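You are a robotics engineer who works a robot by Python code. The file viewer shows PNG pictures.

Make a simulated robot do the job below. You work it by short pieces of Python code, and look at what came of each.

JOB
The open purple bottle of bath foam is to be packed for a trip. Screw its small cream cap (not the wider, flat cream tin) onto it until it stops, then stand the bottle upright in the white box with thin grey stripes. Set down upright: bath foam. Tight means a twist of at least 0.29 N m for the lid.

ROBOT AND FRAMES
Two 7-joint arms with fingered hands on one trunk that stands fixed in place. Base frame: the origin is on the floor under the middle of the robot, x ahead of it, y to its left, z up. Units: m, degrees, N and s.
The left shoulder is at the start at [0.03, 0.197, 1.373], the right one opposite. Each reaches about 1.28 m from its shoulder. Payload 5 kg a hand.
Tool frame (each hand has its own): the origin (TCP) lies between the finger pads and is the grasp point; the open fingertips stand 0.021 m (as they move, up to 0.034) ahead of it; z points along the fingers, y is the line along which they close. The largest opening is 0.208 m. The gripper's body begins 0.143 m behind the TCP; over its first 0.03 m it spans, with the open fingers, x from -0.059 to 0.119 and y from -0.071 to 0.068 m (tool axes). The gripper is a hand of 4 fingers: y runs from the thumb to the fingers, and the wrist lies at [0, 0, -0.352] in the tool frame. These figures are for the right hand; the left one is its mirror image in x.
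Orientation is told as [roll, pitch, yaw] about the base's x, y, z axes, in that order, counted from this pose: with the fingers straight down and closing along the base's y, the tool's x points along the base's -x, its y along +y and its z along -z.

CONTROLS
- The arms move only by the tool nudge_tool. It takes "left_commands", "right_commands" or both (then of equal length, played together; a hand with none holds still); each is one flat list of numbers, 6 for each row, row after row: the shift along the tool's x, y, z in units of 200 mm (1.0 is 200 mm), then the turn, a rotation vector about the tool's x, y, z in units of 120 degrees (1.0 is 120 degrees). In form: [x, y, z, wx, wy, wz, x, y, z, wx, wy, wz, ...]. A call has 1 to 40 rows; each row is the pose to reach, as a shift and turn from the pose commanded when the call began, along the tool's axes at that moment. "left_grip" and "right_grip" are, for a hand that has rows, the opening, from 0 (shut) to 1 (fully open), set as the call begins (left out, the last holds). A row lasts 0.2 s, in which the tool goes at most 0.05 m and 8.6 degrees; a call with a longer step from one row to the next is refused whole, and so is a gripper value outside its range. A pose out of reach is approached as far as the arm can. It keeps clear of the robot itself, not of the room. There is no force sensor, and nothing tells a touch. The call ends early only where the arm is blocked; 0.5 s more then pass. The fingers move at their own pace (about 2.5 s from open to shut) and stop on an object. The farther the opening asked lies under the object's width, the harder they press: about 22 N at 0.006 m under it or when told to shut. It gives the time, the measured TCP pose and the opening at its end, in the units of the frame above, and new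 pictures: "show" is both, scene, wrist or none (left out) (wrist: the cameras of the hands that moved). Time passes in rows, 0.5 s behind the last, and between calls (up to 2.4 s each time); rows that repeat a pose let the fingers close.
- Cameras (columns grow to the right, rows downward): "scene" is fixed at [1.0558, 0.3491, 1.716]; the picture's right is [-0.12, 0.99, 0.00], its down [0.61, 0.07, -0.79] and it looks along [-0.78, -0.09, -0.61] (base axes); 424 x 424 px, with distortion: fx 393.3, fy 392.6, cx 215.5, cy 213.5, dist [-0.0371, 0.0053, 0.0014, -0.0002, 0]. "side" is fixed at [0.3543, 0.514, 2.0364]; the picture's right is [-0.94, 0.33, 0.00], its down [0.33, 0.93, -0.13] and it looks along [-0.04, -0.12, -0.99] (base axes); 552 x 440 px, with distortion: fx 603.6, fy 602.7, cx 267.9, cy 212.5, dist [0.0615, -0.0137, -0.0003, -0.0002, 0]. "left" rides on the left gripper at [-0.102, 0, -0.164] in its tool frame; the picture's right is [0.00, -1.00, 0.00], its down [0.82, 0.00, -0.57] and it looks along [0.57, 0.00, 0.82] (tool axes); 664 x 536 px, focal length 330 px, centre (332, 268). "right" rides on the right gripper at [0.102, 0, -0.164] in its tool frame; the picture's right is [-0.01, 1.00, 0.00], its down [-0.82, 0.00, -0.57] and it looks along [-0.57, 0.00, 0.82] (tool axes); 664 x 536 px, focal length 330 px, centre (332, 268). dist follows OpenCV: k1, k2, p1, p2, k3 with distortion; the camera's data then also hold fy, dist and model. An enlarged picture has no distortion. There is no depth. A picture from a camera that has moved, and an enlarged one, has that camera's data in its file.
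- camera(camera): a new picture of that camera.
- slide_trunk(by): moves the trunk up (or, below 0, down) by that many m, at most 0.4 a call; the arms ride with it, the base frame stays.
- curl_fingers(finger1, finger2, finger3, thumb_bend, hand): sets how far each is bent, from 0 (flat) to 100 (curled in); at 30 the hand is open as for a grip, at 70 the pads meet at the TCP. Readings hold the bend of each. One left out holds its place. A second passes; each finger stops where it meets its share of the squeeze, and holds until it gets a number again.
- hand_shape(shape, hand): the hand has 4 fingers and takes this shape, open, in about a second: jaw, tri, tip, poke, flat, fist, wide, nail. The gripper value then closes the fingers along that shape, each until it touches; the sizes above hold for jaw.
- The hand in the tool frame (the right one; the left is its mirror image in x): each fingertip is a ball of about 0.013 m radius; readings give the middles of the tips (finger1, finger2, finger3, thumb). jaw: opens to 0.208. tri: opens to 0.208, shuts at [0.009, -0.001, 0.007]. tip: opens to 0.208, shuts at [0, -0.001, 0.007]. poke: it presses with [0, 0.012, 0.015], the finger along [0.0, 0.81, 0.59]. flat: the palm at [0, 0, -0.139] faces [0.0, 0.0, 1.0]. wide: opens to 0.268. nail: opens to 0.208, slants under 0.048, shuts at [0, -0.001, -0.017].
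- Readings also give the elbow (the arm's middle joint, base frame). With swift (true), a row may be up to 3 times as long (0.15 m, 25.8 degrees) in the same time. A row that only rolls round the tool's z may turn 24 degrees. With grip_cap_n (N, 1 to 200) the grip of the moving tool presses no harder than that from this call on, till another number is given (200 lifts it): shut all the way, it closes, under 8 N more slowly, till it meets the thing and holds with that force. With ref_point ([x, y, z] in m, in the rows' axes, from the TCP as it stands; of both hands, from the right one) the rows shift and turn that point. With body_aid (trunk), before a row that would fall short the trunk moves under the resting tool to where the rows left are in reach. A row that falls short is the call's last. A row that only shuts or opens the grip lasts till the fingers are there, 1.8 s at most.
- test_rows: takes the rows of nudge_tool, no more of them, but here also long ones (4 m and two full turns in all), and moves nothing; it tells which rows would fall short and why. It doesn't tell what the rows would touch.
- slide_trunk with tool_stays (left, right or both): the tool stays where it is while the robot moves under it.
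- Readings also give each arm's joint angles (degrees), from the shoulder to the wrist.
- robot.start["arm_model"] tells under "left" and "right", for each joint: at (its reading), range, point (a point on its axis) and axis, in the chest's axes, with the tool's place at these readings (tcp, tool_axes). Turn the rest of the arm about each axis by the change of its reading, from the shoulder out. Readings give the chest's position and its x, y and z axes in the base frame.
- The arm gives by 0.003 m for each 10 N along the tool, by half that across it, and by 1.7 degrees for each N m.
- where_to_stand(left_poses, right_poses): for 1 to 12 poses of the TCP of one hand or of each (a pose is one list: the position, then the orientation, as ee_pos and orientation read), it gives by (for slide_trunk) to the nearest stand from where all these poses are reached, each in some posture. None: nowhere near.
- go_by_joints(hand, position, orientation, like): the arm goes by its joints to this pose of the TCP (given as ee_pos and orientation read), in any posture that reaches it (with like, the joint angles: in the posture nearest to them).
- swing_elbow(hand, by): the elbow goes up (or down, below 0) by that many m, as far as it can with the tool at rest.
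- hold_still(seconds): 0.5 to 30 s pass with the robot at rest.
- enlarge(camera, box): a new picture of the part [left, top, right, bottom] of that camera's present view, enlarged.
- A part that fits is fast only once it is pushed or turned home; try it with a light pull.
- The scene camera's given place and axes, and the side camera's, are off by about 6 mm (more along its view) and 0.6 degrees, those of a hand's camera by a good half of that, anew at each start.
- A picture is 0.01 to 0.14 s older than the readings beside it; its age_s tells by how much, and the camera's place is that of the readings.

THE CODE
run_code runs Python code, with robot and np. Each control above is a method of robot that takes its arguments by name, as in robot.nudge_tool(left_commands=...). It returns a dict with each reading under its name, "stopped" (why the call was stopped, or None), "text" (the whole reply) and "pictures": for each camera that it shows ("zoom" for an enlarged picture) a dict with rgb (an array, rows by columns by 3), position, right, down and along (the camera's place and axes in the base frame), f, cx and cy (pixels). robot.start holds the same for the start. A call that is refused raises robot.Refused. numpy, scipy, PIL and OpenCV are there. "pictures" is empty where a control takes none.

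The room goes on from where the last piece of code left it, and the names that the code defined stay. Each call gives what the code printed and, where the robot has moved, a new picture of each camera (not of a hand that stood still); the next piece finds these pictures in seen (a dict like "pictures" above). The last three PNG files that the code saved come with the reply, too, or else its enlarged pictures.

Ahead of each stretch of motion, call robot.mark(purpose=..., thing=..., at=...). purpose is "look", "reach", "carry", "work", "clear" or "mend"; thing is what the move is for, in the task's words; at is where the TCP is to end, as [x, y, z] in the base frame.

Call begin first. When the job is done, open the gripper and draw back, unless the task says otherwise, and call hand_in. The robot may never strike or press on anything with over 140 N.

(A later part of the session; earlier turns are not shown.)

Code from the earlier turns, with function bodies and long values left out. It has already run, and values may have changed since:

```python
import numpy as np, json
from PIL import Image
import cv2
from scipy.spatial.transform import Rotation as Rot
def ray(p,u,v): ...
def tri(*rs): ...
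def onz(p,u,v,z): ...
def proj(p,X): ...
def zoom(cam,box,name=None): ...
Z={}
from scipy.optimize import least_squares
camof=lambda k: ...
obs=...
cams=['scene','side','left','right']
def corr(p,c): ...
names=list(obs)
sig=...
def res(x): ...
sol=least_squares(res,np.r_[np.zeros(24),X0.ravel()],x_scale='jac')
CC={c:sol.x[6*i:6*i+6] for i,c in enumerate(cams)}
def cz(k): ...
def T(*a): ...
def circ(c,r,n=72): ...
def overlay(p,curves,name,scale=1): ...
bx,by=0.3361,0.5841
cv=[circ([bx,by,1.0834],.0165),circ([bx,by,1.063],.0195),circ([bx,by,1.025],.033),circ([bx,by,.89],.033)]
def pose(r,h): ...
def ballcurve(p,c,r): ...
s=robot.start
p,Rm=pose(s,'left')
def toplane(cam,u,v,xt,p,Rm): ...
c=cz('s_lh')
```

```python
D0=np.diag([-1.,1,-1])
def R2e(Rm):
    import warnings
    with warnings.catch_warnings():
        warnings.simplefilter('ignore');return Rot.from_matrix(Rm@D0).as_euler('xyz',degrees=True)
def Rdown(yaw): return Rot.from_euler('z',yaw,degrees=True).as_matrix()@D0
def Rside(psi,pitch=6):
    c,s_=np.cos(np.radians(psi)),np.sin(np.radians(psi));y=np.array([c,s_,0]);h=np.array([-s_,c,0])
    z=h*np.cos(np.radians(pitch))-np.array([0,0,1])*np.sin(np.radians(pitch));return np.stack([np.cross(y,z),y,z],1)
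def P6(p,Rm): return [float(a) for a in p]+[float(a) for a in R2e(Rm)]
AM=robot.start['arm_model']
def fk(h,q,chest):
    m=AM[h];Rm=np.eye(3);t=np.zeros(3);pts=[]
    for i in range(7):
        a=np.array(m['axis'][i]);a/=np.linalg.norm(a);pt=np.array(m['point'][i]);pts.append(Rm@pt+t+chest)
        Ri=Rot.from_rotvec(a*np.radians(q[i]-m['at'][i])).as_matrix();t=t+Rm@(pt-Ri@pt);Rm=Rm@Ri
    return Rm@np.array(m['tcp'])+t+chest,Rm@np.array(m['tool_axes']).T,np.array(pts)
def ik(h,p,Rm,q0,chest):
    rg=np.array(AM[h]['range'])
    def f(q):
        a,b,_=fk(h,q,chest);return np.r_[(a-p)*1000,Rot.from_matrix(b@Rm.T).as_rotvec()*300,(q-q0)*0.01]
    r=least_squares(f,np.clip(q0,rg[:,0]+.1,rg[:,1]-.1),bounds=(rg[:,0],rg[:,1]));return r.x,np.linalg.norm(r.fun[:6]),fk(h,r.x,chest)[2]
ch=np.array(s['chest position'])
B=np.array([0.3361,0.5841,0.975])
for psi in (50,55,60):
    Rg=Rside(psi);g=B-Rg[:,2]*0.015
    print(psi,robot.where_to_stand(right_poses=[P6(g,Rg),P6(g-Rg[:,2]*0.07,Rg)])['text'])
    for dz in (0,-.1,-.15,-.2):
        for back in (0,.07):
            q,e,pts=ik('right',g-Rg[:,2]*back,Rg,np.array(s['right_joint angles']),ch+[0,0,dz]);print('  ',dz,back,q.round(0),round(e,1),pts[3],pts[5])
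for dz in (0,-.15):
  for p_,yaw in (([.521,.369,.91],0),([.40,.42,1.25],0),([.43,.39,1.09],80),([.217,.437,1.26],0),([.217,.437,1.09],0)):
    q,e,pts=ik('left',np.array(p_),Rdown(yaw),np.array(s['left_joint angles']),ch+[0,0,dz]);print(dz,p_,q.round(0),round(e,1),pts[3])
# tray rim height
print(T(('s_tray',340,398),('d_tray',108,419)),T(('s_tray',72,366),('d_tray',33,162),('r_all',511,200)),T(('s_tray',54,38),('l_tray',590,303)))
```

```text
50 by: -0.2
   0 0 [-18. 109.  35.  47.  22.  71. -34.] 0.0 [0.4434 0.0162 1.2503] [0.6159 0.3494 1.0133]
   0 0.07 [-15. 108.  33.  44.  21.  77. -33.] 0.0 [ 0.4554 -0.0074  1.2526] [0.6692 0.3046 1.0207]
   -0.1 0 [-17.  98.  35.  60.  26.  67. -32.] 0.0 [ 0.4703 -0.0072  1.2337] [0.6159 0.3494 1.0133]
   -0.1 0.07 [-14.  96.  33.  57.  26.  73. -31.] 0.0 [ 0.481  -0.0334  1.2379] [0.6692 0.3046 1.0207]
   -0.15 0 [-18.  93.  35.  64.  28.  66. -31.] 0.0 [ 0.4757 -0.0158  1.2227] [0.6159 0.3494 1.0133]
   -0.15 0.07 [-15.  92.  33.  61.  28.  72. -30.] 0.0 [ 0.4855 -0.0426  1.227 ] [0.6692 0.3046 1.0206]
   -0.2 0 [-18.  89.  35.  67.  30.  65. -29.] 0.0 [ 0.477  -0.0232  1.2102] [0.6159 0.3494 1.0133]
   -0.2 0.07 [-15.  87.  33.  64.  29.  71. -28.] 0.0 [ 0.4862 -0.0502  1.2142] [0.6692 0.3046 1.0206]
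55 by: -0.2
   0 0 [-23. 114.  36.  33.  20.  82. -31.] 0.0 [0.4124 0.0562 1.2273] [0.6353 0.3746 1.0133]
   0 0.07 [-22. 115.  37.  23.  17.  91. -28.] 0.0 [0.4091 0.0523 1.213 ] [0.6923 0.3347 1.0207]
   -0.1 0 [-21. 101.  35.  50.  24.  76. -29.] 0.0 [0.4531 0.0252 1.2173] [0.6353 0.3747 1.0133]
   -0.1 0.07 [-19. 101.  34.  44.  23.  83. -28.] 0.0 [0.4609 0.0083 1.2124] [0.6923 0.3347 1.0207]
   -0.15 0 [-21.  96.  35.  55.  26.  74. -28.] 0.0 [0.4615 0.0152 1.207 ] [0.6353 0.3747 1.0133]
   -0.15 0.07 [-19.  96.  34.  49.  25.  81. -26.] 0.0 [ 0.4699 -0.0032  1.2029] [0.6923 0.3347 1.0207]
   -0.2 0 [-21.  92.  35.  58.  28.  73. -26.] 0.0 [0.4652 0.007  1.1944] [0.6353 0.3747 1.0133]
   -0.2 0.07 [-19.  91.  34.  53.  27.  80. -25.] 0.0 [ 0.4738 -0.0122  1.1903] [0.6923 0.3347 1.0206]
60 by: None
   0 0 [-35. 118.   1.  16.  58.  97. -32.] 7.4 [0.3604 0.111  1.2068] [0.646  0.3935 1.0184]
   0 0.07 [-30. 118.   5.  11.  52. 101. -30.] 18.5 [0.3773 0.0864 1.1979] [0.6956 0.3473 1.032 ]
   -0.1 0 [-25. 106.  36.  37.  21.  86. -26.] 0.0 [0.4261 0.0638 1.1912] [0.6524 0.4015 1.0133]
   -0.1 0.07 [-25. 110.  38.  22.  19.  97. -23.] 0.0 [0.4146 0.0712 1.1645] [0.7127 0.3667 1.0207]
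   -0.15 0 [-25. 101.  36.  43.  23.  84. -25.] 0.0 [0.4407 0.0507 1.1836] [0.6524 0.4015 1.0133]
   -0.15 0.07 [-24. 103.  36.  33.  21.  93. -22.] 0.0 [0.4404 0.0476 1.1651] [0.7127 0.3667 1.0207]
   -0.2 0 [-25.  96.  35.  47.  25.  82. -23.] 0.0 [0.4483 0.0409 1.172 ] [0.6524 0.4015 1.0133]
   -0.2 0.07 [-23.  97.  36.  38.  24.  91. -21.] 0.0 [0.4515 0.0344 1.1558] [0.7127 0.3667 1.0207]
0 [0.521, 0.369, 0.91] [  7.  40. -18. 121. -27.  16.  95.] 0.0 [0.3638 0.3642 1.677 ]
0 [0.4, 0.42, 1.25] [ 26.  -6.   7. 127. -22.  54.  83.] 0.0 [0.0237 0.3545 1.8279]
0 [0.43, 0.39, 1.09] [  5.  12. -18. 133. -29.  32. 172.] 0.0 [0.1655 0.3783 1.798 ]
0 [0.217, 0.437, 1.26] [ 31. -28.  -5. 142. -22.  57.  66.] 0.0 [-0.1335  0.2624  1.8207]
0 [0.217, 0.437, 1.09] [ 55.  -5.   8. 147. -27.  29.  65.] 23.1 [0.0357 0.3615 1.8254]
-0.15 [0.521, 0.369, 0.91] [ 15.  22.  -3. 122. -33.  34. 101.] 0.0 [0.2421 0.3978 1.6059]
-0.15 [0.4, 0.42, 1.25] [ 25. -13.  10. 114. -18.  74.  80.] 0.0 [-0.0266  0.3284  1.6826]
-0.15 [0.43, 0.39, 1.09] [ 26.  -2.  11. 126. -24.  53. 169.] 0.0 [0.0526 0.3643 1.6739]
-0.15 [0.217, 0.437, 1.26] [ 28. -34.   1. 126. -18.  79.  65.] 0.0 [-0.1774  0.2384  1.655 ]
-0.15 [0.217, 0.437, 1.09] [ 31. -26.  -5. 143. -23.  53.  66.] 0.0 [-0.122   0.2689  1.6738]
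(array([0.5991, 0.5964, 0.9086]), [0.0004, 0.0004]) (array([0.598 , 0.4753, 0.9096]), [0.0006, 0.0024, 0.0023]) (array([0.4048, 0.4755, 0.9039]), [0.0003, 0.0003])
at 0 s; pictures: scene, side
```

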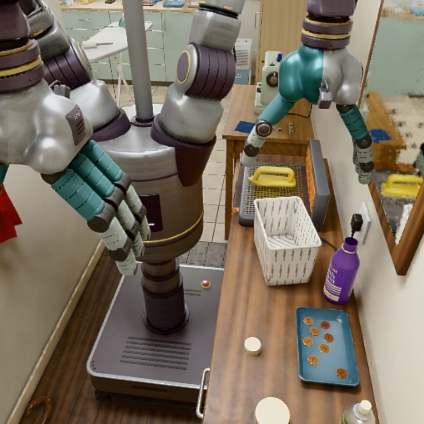

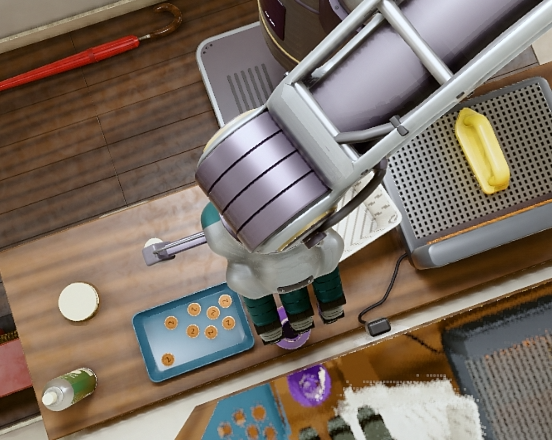

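```python
from scipy.spatial.transform import Slerp
from scipy.interpolate import CubicSpline, PchipInterpolator
last=robot.start
def show(r,hs=('left','right')):
    print('t',r['time_s'],'stopped',r['stopped'],'chest',r['chest position'])
    for h in hs:
        print(h,r[h+'_ee_pos'],r[h+'_orientation'],'open',r[h+'_opening'],'q',r[h+'_joint angles'],'elb',r[h+'_elbow']);print('   tips',r[h+'_fingertips'],r[h+'_bend'])
def rows_of(base,poses):
    p0,R0=base;out=[]
    for p,Rm in poses:
        out+=list(R0.T@(p-p0)/0.2)+list(np.degrees(Rot.from_matrix(R0.T@Rm).as_rotvec())/120)
    return [float(a) for a in out]
def ease(n,a=0.3):
    # trapezoid speed profile
    t=np.linspace(0,1,1001);v=np.minimum(1,np.minimum(t,1-t)/a+0.08);s_=np.cumsum(v);s_=(s_-s_[0])/(s_[-1]-s_[0])
    return np.interp(np.arange(1,n+1)/n,t,s_)
def path(wps,vmax=0.04,wmax=7.5,n=None,a=0.3):
    ps=np.array([w[0] for w in wps],float);R0=wps[0][1]
    rv=np.array([Rot.from_matrix(w[1]@R0.T).as_rotvec() for w in wps])
    d=np.r_[0,np.cumsum([max(np.linalg.norm(ps[i+1]-ps[i])/vmax,np.degrees(np.linalg.norm(rv[i+1]-rv[i]))/wmax,1e-3) for i in range(len(wps)-1)])]
    fp=PchipInterpolator(d,ps);fr=PchipInterpolator(d,rv)
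    m=n or max(2,int(np.ceil(d[-1])))
    while True:
        out=[(fp(u*d[-1]),Rot.from_rotvec(fr(u*d[-1])).as_matrix()@R0) for u in ease(m,a)]
        pr=[wps[0]]+out
        ok=all(np.linalg.norm(pr[i+1][0]-pr[i][0])<=vmax*1.02 and np.degrees(Rot.from_matrix(pr[i+1][1]@pr[i][1].T).magnitude())<=wmax*1.02 for i in range(m))
        if ok or n: return out
        m+=1
cmd={h:pose(last,h) for h in ('left','right')}
def go(left=None,right=None,**kw):
    global last
    a={}
    if left is not None:a['left_commands']=rows_of(cmd['left'],left)
    if right is not None:a['right_commands']=rows_of(cmd['right'],right)
    r=robot.nudge_tool(**a,**kw);last=r
    for h,pp in (('left',left),('right',right)):
        if pp is not None: cmd[h]=(np.array(pp[-1][0]),np.array(pp[-1][1])) if not r['stopped'] else pose(r,h)
    return r
CAP=np.array([0.5211,0.3693,0.903])
robot.mark(purpose='reach',thing='small cream cap',at=[0.521,0.369,0.915])
pl=path([cmd['left'],(np.array([0.521,0.369,1.22]),Rdown(0))]);print(len(pl))
r=go(left=pl,left_grip=0.07/0.208,show='wrist');show(r)
V1=r['pictures']['left']
if not r['stopped']:
    r=robot.slide_trunk(by=-0.2);last=r;show(r);print(r['text'][:300])
```

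```text
8
t 2.9 stopped None chest [0.003, 0.0008, 1.3708]
left [0.5191, 0.368, 1.2229] [0.0, 0.1, 0.0] open 0.0716 q [21.6, 7.6, 12.3, 117.4, -26.5, 54.6, 96.0] elb [0.1319, 0.3867, 1.8033]
   tips [[-0.0369, 0.0479, 0.0093], [-0.0003, 0.0482, 0.0095], [0.0372, 0.0469, 0.0089], [-0.0003, -0.0533, 0.006]] [57.0, 57.0, 57.0, 56.0]
right [0.6507, 0.0622, 1.3197] [0.1, 0.0, -0.1] open 0.2077 q [-23.6, 33.6, 8.4, 85.8, -22.8, 72.9, -49.9] elb [0.3035, -0.2072, 1.7685]
   tips [[0.0368, 0.1153, 0.0087], [0.0004, 0.1167, 0.0102], [-0.0368, 0.1162, 0.0088], [-0.0003, -0.1196, 0.0056]] [30.0, 30.0, 30.0, 30.0]
t 5.9 stopped None chest [0.0034, 0.0006, 1.1711]
left [0.5183, 0.3666, 1.0237] [0.0, 0.1, 0.0] open 0.0706 q [22.2, 7.7, 12.9, 117.3, -26.6, 54.8, 96.0] elb [0.1318, 0.3882, 1.602]
   tips [[-0.0374, 0.0486, 0.008], [0.0005, 0.0474, 0.0081], [0.0366, 0.0464, 0.0082], [0.0003, -0.0514, 0.0053]] [57.0, 57.0, 57.0, 56.0]
right [0.6495, 0.0628, 1.1213] [0.1, 0.0, -0.1] open 0.2077 q [-23.7, 33.7, 8.4, 85.8, -22.7, 72.9, -49.9] elb [0.3048, -0.2045, 1.5666]
   tips [[0.0368, 0.1153, 0.0087], [0.0004, 0.1167, 0.0102], [-0.0368, 0.1162, 0.0088], [-0.0003, -0.1196, 0.0056]] [30.0, 30.0, 30.0, 30.0]
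time_s: 5.9
left_ee_pos: [0.5183, 0.3666, 1.0237]
left_orientation: [0.0, 0.1, 0.0]
left_opening: 0.0706
left_shape: jaw
left_bend: [57.0, 57.0, 57.0, 56.0]
left_fingertips: [[-0.0374, 0.0486, 0.008], [0.0005, 0.0474, 0.0081], [0.0366, 0.0464, 0.0082], [0.0003, -0.0514, 0.0053]]
left_joint angles: [
at 6 s; pictures: scene, right, left, side
```

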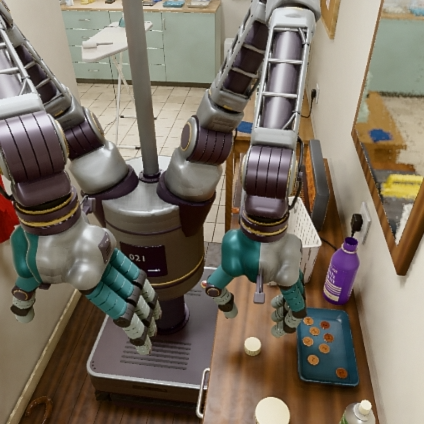

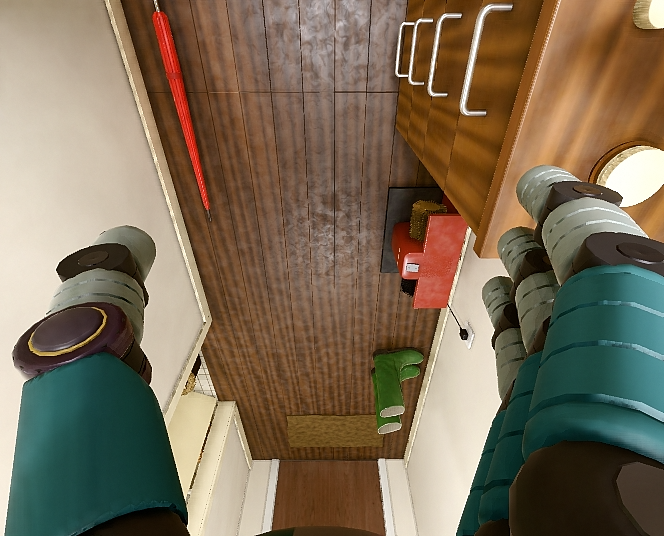

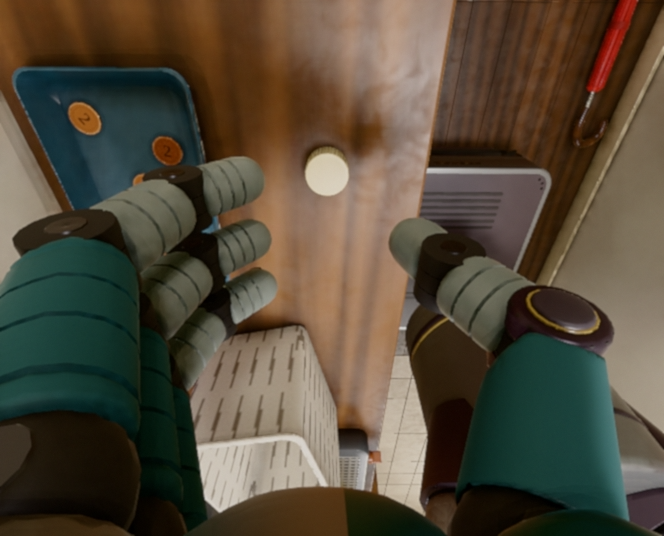

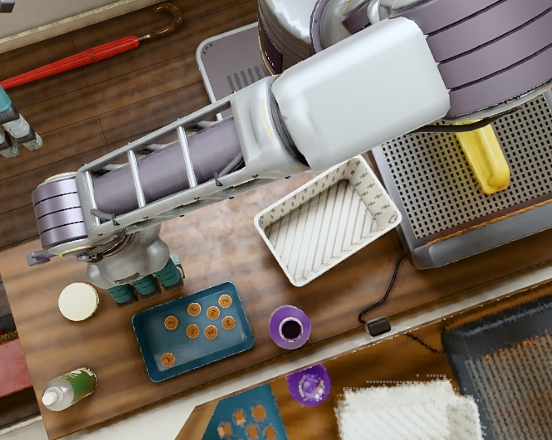

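```python
V2=seen['left']
p,Rm=pose(last,'left')
print(V2['position'],p+Rm@[-.102,0,-.164],V1['position'])
c=corr(V2,CC['left'])
for n,u,v,xt in [('tPIP',560,308,-.017),('tDIP',452,247,-.015),('ttip',414,243,0),('fPIP',66,226,-.053),('fDIP',175,173,-.051),('ftip',240,181,-.037)]:
    print(n,toplane(c,u,v,xt,p,Rm))
Z['l_cap2']=zoom('left',[270,120,390,217])
Z['d_bot']=zoom('side',[235,240,375,352],'b.png')
Z['s_lh2']=zoom('scene',[190,215,330,355],'c.png')
overlay(cz('l_cap2'),[circ(CAP,.019),circ(CAP-[0,0,.019],.019)],'a.png')
Image.fromarray(V1['rgb']).save('v1.png')
```

```text
[0.6205 0.3671 1.1865] [0.6206 0.3666 1.1875] [0.621  0.367  1.3854]
tPIP [-0.017  -0.0866 -0.0695]
tDIP [-0.015  -0.0601 -0.0218]
ttip [ 0.     -0.0492  0.0074]
fPIP [-0.053   0.0825 -0.0726]
fDIP [-0.051   0.0706 -0.0181]
ftip [-0.037   0.0502  0.0101]
at 6 s; pictures: c.png, a.png, v1.png
```

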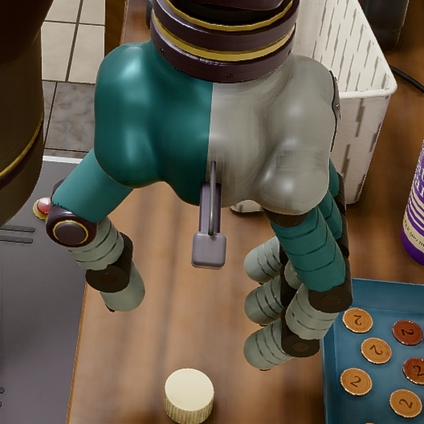

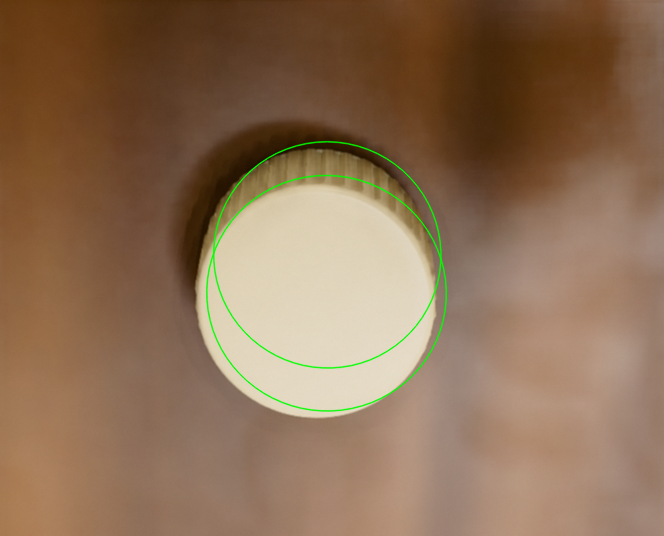

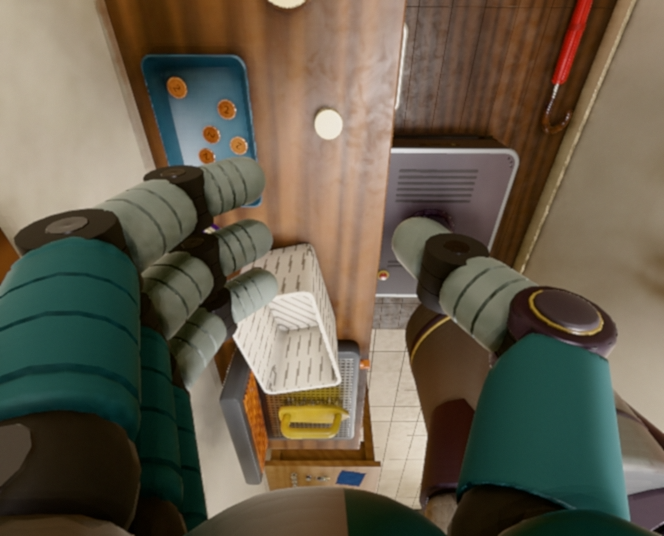

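View /workdir/runs/start0/v1.png

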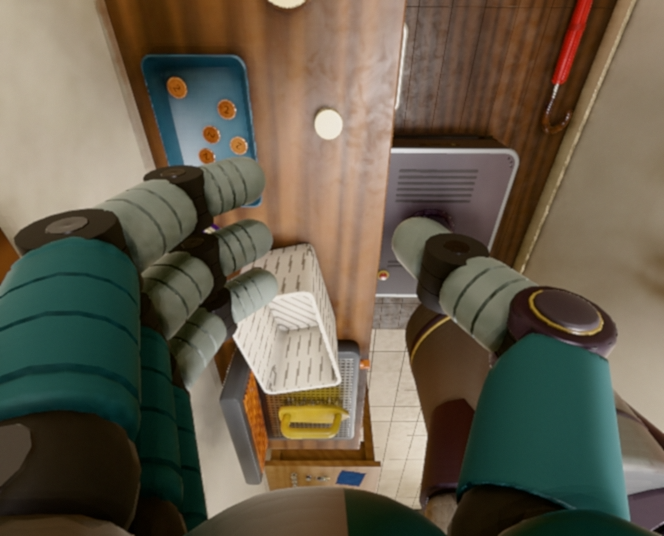

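```python
Z['l_v1']=V1;Z['l_v2']=V2
Z['d_bot']=zoom('side',[240,250,360,346],'a.png')
Z['d_box']=zoom('side',[240,145,420,289],'b.png')
def blob(p,u,v,rad,fn):
    im=p['rgb'].astype(float);yy,xx=np.mgrid[:im.shape[0],:im.shape[1]]
    m=(fn(im)&((xx-u)**2+(yy-v)**2<rad**2)).astype(np.uint8)
    cs,_=cv2.findContours(m,cv2.RETR_EXTERNAL,cv2.CHAIN_APPROX_NONE);c=max(cs,key=cv2.contourArea)
    return cv2.fitEllipse(cv2.convexHull(c)) if len(cv2.convexHull(c))>5 else cv2.fitEllipse(c)
org=lambda im:(im[...,0]>im[...,2]+30)
for k,u,v,rd in (('l_v1',177,88,16),('l_v1',227,109,16),('l_v1',211.5,135,14),('l_v1',238.5,145,13),('l_v2',85,118,24),('l_v2',167,150,22)):print(k,blob(Z[k],u,v,rd,org))
print(blob(V1,328,124,22,lambda im:im[...,2]>165),blob(Z['l_cap2'],316,300,140,lambda im:im[...,2]>160))
```

```text
l_v1 ((176.487060546875, 86.92837524414062), (18.798301696777344, 24.105918884277344), 142.50942993164062)
l_v1 ((226.07391357421875, 109.04552459716797), (16.978830337524414, 20.790027618408203), 146.87274169921875)
l_v1 ((210.6767578125, 134.21641540527344), (15.534272193908691, 19.031583786010742), 139.29421997070312)
l_v1 ((238.27330017089844, 145.27706909179688), (15.765653610229492, 18.29025650024414), 142.1399688720703)
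l_v2 ((84.3565444946289, 117.8907699584961), (26.570945739746094, 39.08262634277344), 134.15550231933594)
l_v2 ((166.92893981933594, 153.5895538330078), (29.425617218017578, 38.36211013793945), 157.0631866455078)
((328.4355163574219, 124.45394897460938), (27.793128967285156, 29.466886520385742), 178.71881103515625) ((315.9451904296875, 302.9595642089844), (228.4205780029297, 233.8477325439453), 104.2249984741211)
at 6 s; pictures: a.png, b.png
```

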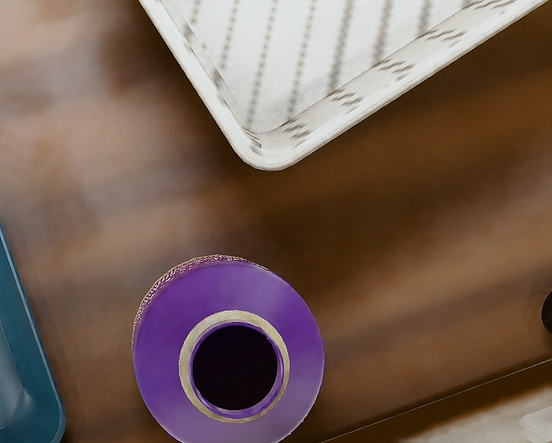

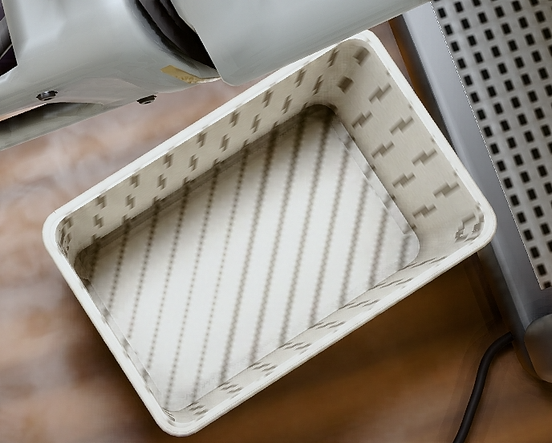

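```python
obs['c8']+=[('l_v1',176.5,87),('l_v2',84.4,118)]
obs['c7']+=[('l_v1',226.1,109),('l_v2',166.9,150.5)]
obs['c6']+=[('l_v1',210.7,134.2)]
obs['c5']+=[('l_v1',238.3,145.2)]
obs['cap']+=[('l_v1',328.4,124.3),('l_cap2',316,301)]
obs['mouth']+=[('d_bot',237,371)]
obs['bxA']+=[('d_box',47,228)];obs['bxB']+=[('d_box',175,432)];obs['bxC']+=[('d_box',492,230)];obs['bxD']+=[('d_box',368,34)]
obs['tipT']=[];del obs['tipT']
def res(x):
    C={c:x[6*i:6*i+6] for i,c in enumerate(cams)};X=x[24:].reshape(-1,3);r=[]
    for c in cams:r+=list(C[c]/sig[c])
    for k,Xk in zip(names,X):
        for c,u,w in obs[k]:
            q=corr(Z[c],C[camof(c)]);dist=np.linalg.norm(Xk-q['position'])
            sd=np.hypot(4 if k[:2]=='bx' else (0.5 if 'v' in c else 1.5),(0.0007*q['f']/dist if c[0] in 'lr' else 0))
            r+=list((proj(q,Xk)[0]-[u,w])/sd)
    r+=list((X[:8,2]-X[:8,2].mean())/0.0003)
    r+=list((X[-4:,2]-X[-4:,2].mean())/0.001)
    return np.array(r)
sol=least_squares(res,sol.x,x_scale='jac')
CC={c:sol.x[6*i:6*i+6] for i,c in enumerate(cams)}
print(CC,sol.cost)
W=dict(zip(names,sol.x[24:].reshape(-1,3)))
for k in W:print(k,W[k])
print('plate top near, wall side',T(('l_wall',152,320),('s_wall',206,149)))
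rim=np.array([onz(cz('d_bot'),u,v,W['bxB'][2]) for u,v in [(140,0),(240,156),(252,166),(270,171),(288,167),(545,3)]]);print(rim)
print([onz(cz('d_bot'),u,v,1.02) for u,v in [(135,355),(324,355)]])
```

```text
{'scene': array([ 0.0006,  0.0031,  0.0042, -0.4698, -0.1542, -0.083 ]), 'side': array([-0.0003, -0.0001,  0.0033, -0.1486,  0.3132, -0.2646]), 'left': array([ 0.0004,  0.0008,  0.0004, -0.2868,  0.0161, -0.2017]), 'right': array([ 0.0003,  0.0008, -0.0011, -0.0889,  0.1702,  0.0144])} 9.05554763970334
c1 [0.4292 0.506  0.8917]
c2 [0.4361 0.5462 0.8917]
c3 [0.4568 0.5192 0.8917]
c4 [0.4722 0.5515 0.8917]
c5 [0.4885 0.5015 0.8918]
c6 [0.5036 0.5384 0.8917]
c7 [0.5365 0.5106 0.8918]
c8 [0.5624 0.5716 0.8918]
tin [0.6809 0.4177 0.9114]
cap [0.5202 0.3705 0.9044]
spray [0.7204 0.5574 1.0649]
mouth [0.3346 0.5839 1.0845]
bxA [0.3291 0.3947 1.0345]
bxB [0.301  0.5227 1.0345]
bxC [0.1015 0.478  1.0346]
bxD [0.1284 0.3509 1.0344]
plate top near, wall side (array([0.2393, 0.649 , 1.0738]), [0.0003, 0.0003])
[[0.3223 0.4526 1.0345]
 [0.3071 0.5169 1.0345]
 [0.3042 0.5217 1.0345]
 [0.2988 0.5255 1.0345]
 [0.2922 0.5263 1.0345]
 [0.1852 0.5018 1.0345]]
[array([0.3658, 0.5713, 1.02  ]), array([0.3018, 0.5938, 1.02  ])]
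at 6 s; pictures: none, as the robot has not moved
```

```python
B=np.array([0.3346,0.5839,0.975])
boxedge=np.array([[0.3345,0.4009],[0.3223,0.4526],[0.3071,0.5169],[0.3042,0.5217],[0.2988,0.5255],[0.2922,0.5263],[0.1852,0.5018]])
bp=np.concatenate([np.linspace(boxedge[i],boxedge[i+1],30) for i in range(6)])
def chain(pts,rs): return np.concatenate([np.c_[np.linspace(pts[i],pts[i+1],15),np.linspace(rs[i],rs[i+1],15)] for i in range(len(pts)-1)])
FG=chain([(.047,-.143),(.084,-.073),(.074,-.019),(.053,.008)],[.017,.017,.015,.013])
TH=chain([(-.05,-.143),(-.088,-.07),(-.064,-.022),(-.055,.006)],[.019,.018,.015,.013])
for psi in (40,45,50,55,60,65):
    c,s_=np.cos(np.radians(psi)),np.sin(np.radians(psi));y=np.array([c,s_]);z=np.array([-s_,c]);o=[]
    for back in (.007,.03,.06):
        t=B[:2]-back*z
        f=t+np.outer(FG[:,0],y)+np.outer(FG[:,1]+.004,z);th=t+np.outer(TH[:,0],y)+np.outer(TH[:,1],z)
        o.append((round(float((0.649-f[:,1]-FG[:,2]).min()),4),round(float((np.linalg.norm(th[:,None]-bp[None],axis=2).min(1)-TH[:,2]).min()+.003),4)))
    print(psi,o)
```

```text
40 [(0.0142, -0.013), (0.0318, -0.0065), (0.0548, 0.007)]
45 [(0.0111, -0.009), (0.0274, -0.0005), (0.0486, 0.0138)]
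50 [(0.0076, -0.0047), (0.0223, 0.0038), (0.0416, 0.0204)]
55 [(0.0021, -0.0012), (0.0153, 0.0076), (0.0325, 0.027)]
60 [(-0.003, 0.0017), (0.0085, 0.0121), (0.0235, 0.0338)]
65 [(-0.0077, 0.0041), (0.0021, 0.0169), (0.0147, 0.0405)]
at 6 s; pictures: none, as the robot has not moved
```

```python
CAP=W['cap'].copy()
cmd['left']=pose(last,'left');cmd['right']=pose(last,'right')
robot.mark(purpose='reach',thing='small cream cap',at=[0.520,0.372,0.907])
pl=path([cmd['left'],(np.array([0.5202,0.3720,0.9078]),Rdown(0))],vmax=0.025,a=0.4);print(len(pl))
r=go(left=pl,left_grip=0.054/0.208);show(r,['left'])
Z['l_cap3']=zoom('left',[232,160,432,321],'a.png')
Z['s_cap3']=zoom('scene',[215,310,290,385])
p,Rm=pose(last,'left');tips=[p+Rm@t for t in np.array(last['left_fingertips'])]
overlay(cz('s_cap3'),[ballcurve(cz('s_cap3'),t,.013) for t in tips]+[circ(CAP,.019)],'b.png',2)
overlay(cz('l_cap3'),[ballcurve(cz('l_cap3'),t,.013) for t in tips]+[circ(CAP,.019)],'a.png')
```

```text
7
t 7.7 stopped None chest [0.0029, 0.0002, 1.1711]
left [0.5191, 0.3711, 0.9111] [-0.2, -0.3, 0.1] open 0.0546 q [22.5, 16.4, 8.4, 121.7, -33.8, 41.6, 100.9] elb [0.1955, 0.4088, 1.573]
   tips [[-0.0371, 0.0393, 0.0084], [0.0003, 0.0393, 0.0081], [0.0373, 0.039, 0.0082], [-0.0005, -0.0412, 0.004]] [60.0, 60.0, 60.0, 60.0]
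at 8 s; pictures: scene, left, side, b.png, a.png
```

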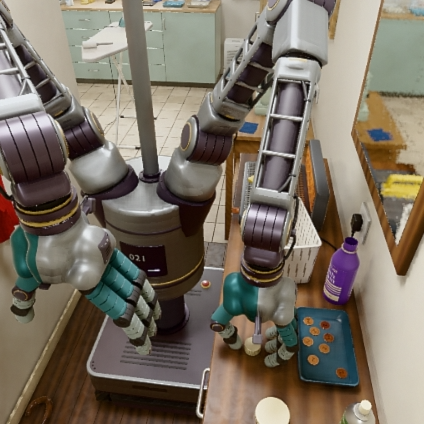

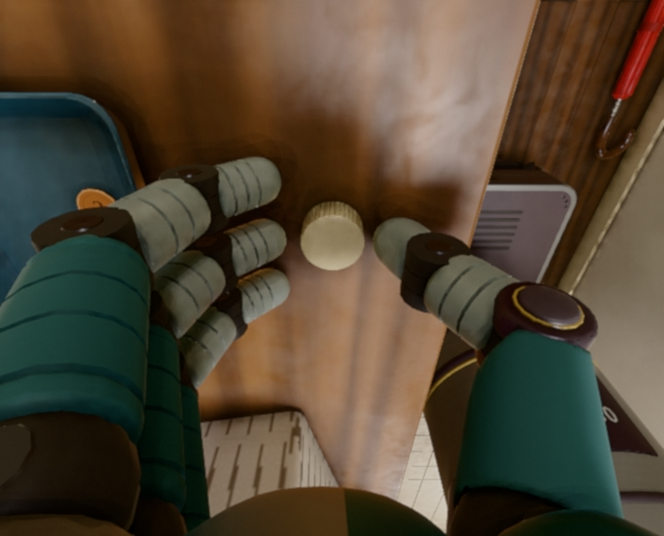

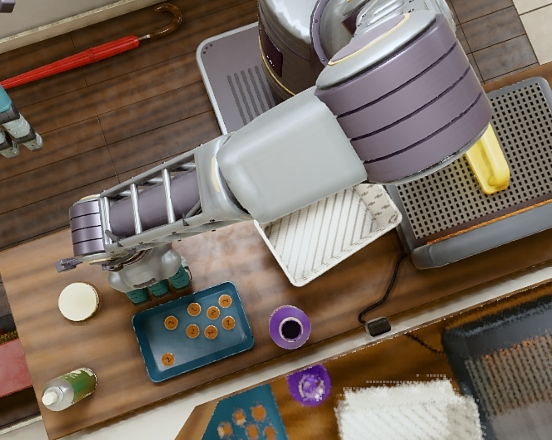

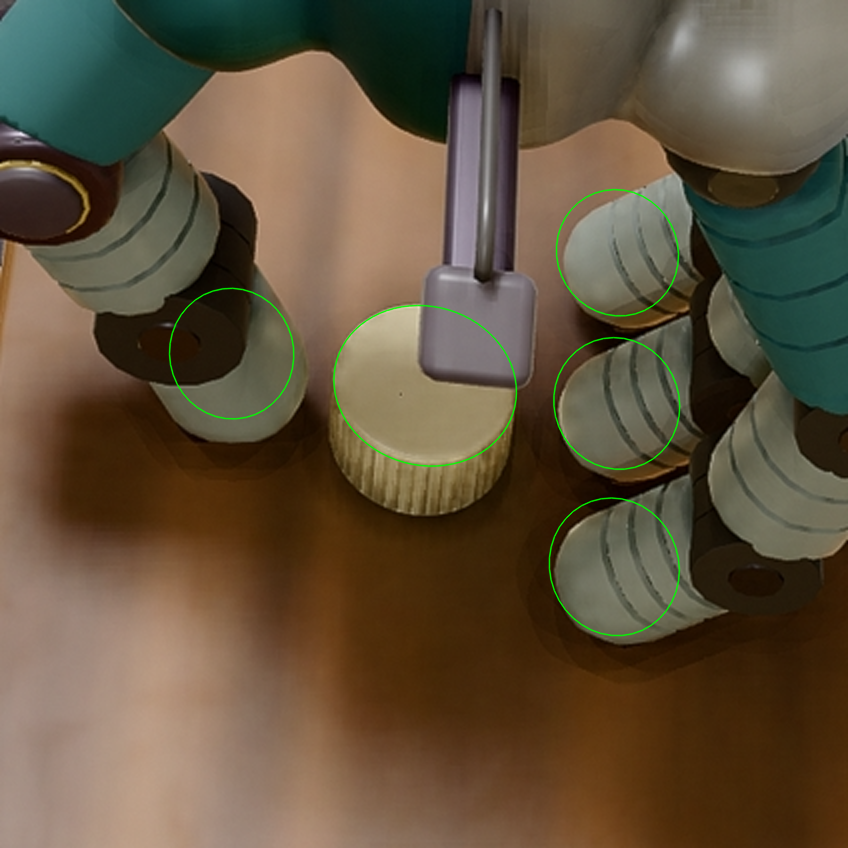

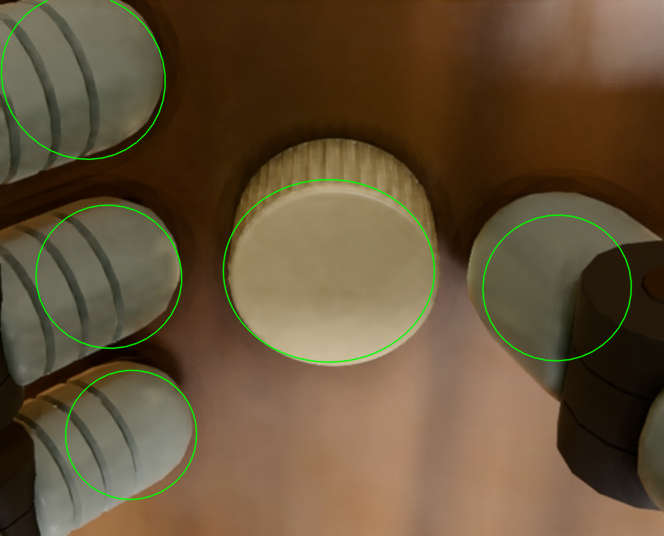

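```python
def Tt(a,b):
    X,e=T(('s_cap3',(a[0]-.5)/2,(a[1]-.5)/2),('l_cap3',b[0],b[1]));return X,Rm.T@(X-p),e
print('thumb',Tt((236,372),(553,277)),85/Z['l_cap3']['f']*np.linalg.norm(tips[3]-Z['l_cap3']['position']))
print('mid',Tt((622,414),(105,272)))
print('cap',Tt((425,385),(333,274)))
print(Z['l_cap3']['position'],p+Rm@[-.102,0,-.164])
print(robot.camera(camera='left')['text'])
```

```text
thumb (array([0.523 , 0.331 , 0.9074]), array([-0.0039, -0.0401,  0.0039]), [0.0009, 0.0009]) 0.015567712049997138
mid (array([0.5166, 0.4123, 0.8967]), array([0.0025, 0.0412, 0.0143]), [0.0005, 0.0005])
cap (array([0.5252, 0.3701, 0.912 ]), array([-0.0061, -0.0011, -0.0009]), [0.0004, 0.0004])
[0.6218 0.3711 1.0746] [0.6202 0.3718 1.0756]
taken
at 8 s; pictures: none, as the robot has not moved
```

```python
pc=(cmd['left'][0]+[0.0004,-0.0005,0.0008],cmd['left'][1])
r=go(left=[pc]*3,left_grip=0.026/0.208);show(r,['left'])
Z['l_cap4']=zoom('left',[232,160,432,321],'a.png')
Z['s_cap4']=zoom('scene',[215,310,290,385],'b.png')
```

```text
t 8.8 stopped None chest [0.0045, 0.0005, 1.171]
left [0.5215, 0.3708, 0.9114] [-0.1, -0.4, 0.1] open 0.0329 q [22.3, 16.5, 8.3, 121.8, -34.0, 41.4, 101.3] elb [0.195, 0.4089, 1.5702]
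   tips [[-0.0371, 0.0203, 0.0053], [-0.0004, 0.0317, 0.008], [0.036, 0.0211, 0.0054], [0.0006, -0.0288, 0.0042]] [68.0, 63.0, 68.0, 64.0]
at 9 s; pictures: scene, left, side, a.png, b.png
```

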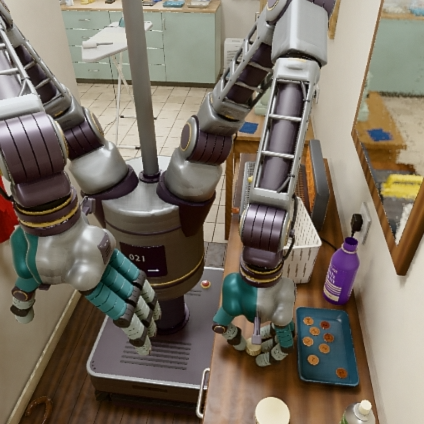

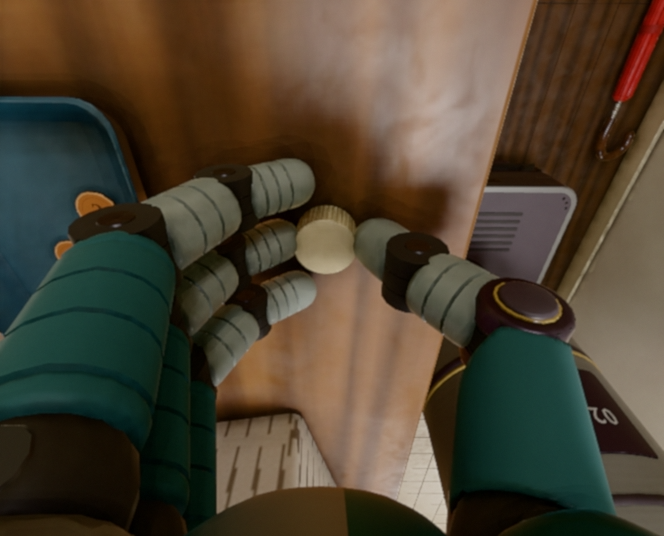

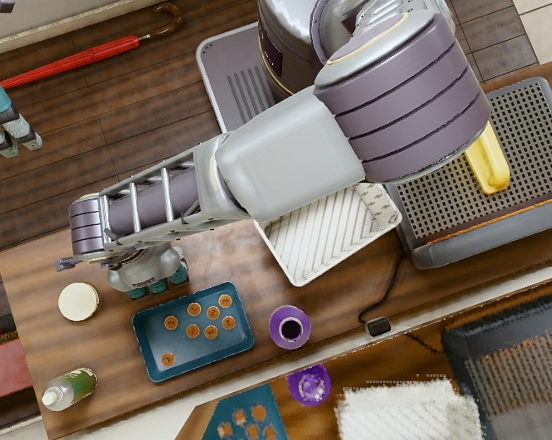

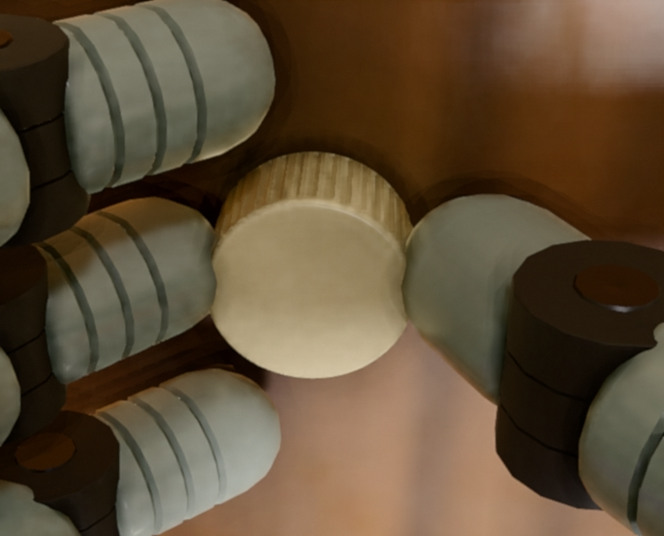

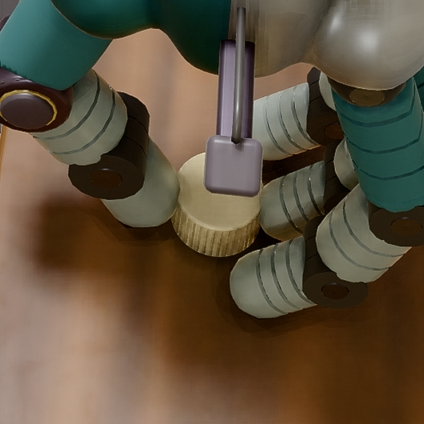

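```python
Z['r_cap4']=zoom('right',[554,0,664,89])
p,Rm=pose(last,'left');tips=[p+Rm@t for t in np.array(last['left_fingertips'])]
c=cz('r_cap4')
overlay(c,[ballcurve(c,tips[3],.015),circ(CAP,.019),circ(CAP-[0,0,.019],.019)],'a.png')
c=cz('s_cap4')
overlay(c,[ballcurve(c,t,rr) for t,rr in zip(tips,(.013,.013,.013,.015))]+[circ(CAP,.019),circ(CAP-[0,0,.019],.019)],'b.png',2)
c=cz('l_cap4')
overlay(c,[ballcurve(c,t,rr) for t,rr in zip(tips,(.013,.013,.013,.015))]+[circ(CAP,.019),circ(CAP-[0,0,.019],.019)],'c.png')
print(Z['l_cap4']['position'],p+Rm@[-.102,0,-.164],Z['l_cap4']['along'],Z['l_cap3']['along'],V2['along'])
```

```text
[0.6226 0.3698 1.0737] [0.6224 0.3713 1.0761] [-0.5657 -0.0017 -0.8245] [-0.5688 -0.0047 -0.8224] [-0.5731 -0.003  -0.8195]
at 9 s; pictures: a.png, b.png, c.png
```

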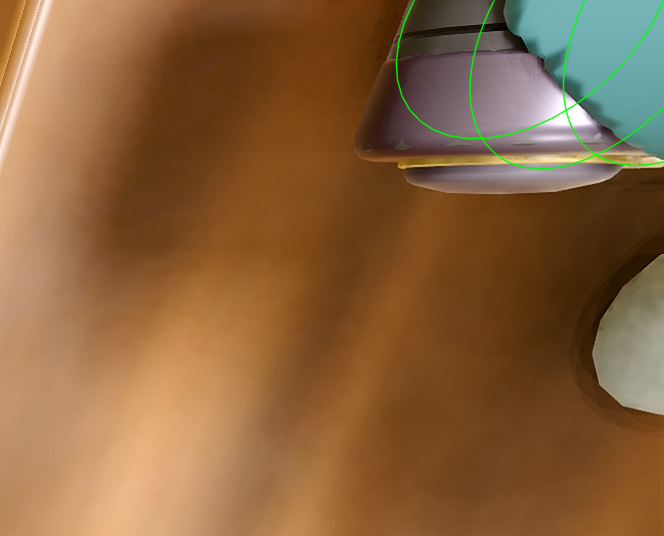

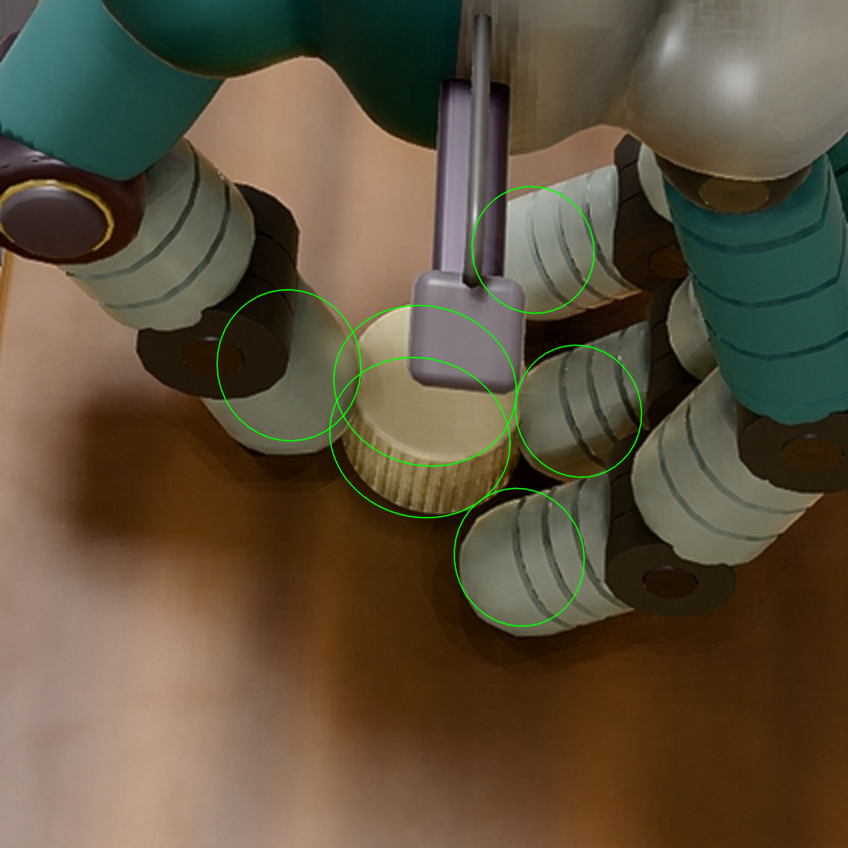

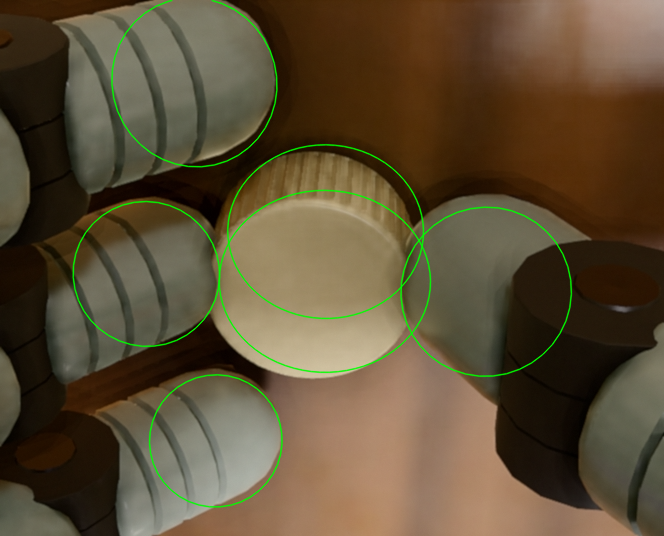

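```python
WK=np.array([0.435,0.385])
robot.mark(purpose='carry',thing='small cream cap',at=[0.435,0.385,1.22])
p0=cmd['left'][0]
pl=path([cmd['left'],(p0+[-0.002,0,0.05],Rdown(4)),(np.array([0.47,0.379,1.12]),Rdown(40)),(np.array([WK[0],WK[1],1.22]),Rdown(68))],a=0.25);print(len(pl))
t=robot.test_rows(left_commands=rows_of(cmd['left'],pl));print(t['text'])
r=go(left=pl);show(r,['left'])
Z['l_cap5']=zoom('left',[272,190,392,287],'a.png')
```

```text
14
every row is in reach
left fingertips at the last pose, as now bent (base frame): [[0.43, 0.427, 1.214], [0.406, 0.397, 1.211], [0.401, 0.359, 1.214], [0.461, 0.374, 1.215]]
t 12.1 stopped None chest [0.0041, 0.001, 1.1705]
left [0.4349, 0.3864, 1.2178] [-0.2, 0.0, 68.0] open 0.0277 q [21.3, -10.4, 13.3, 110.4, -17.8, 77.1, 153.4] elb [-0.0095, 0.337, 1.6281]
   tips [[-0.0379, 0.0229, 0.0081], [-0.0003, 0.029, 0.0089], [0.037, 0.0246, 0.0084], [0.0006, -0.0309, 0.006]] [66.0, 64.0, 66.0, 65.0]
at 12 s; pictures: scene, left, side, a.png
```

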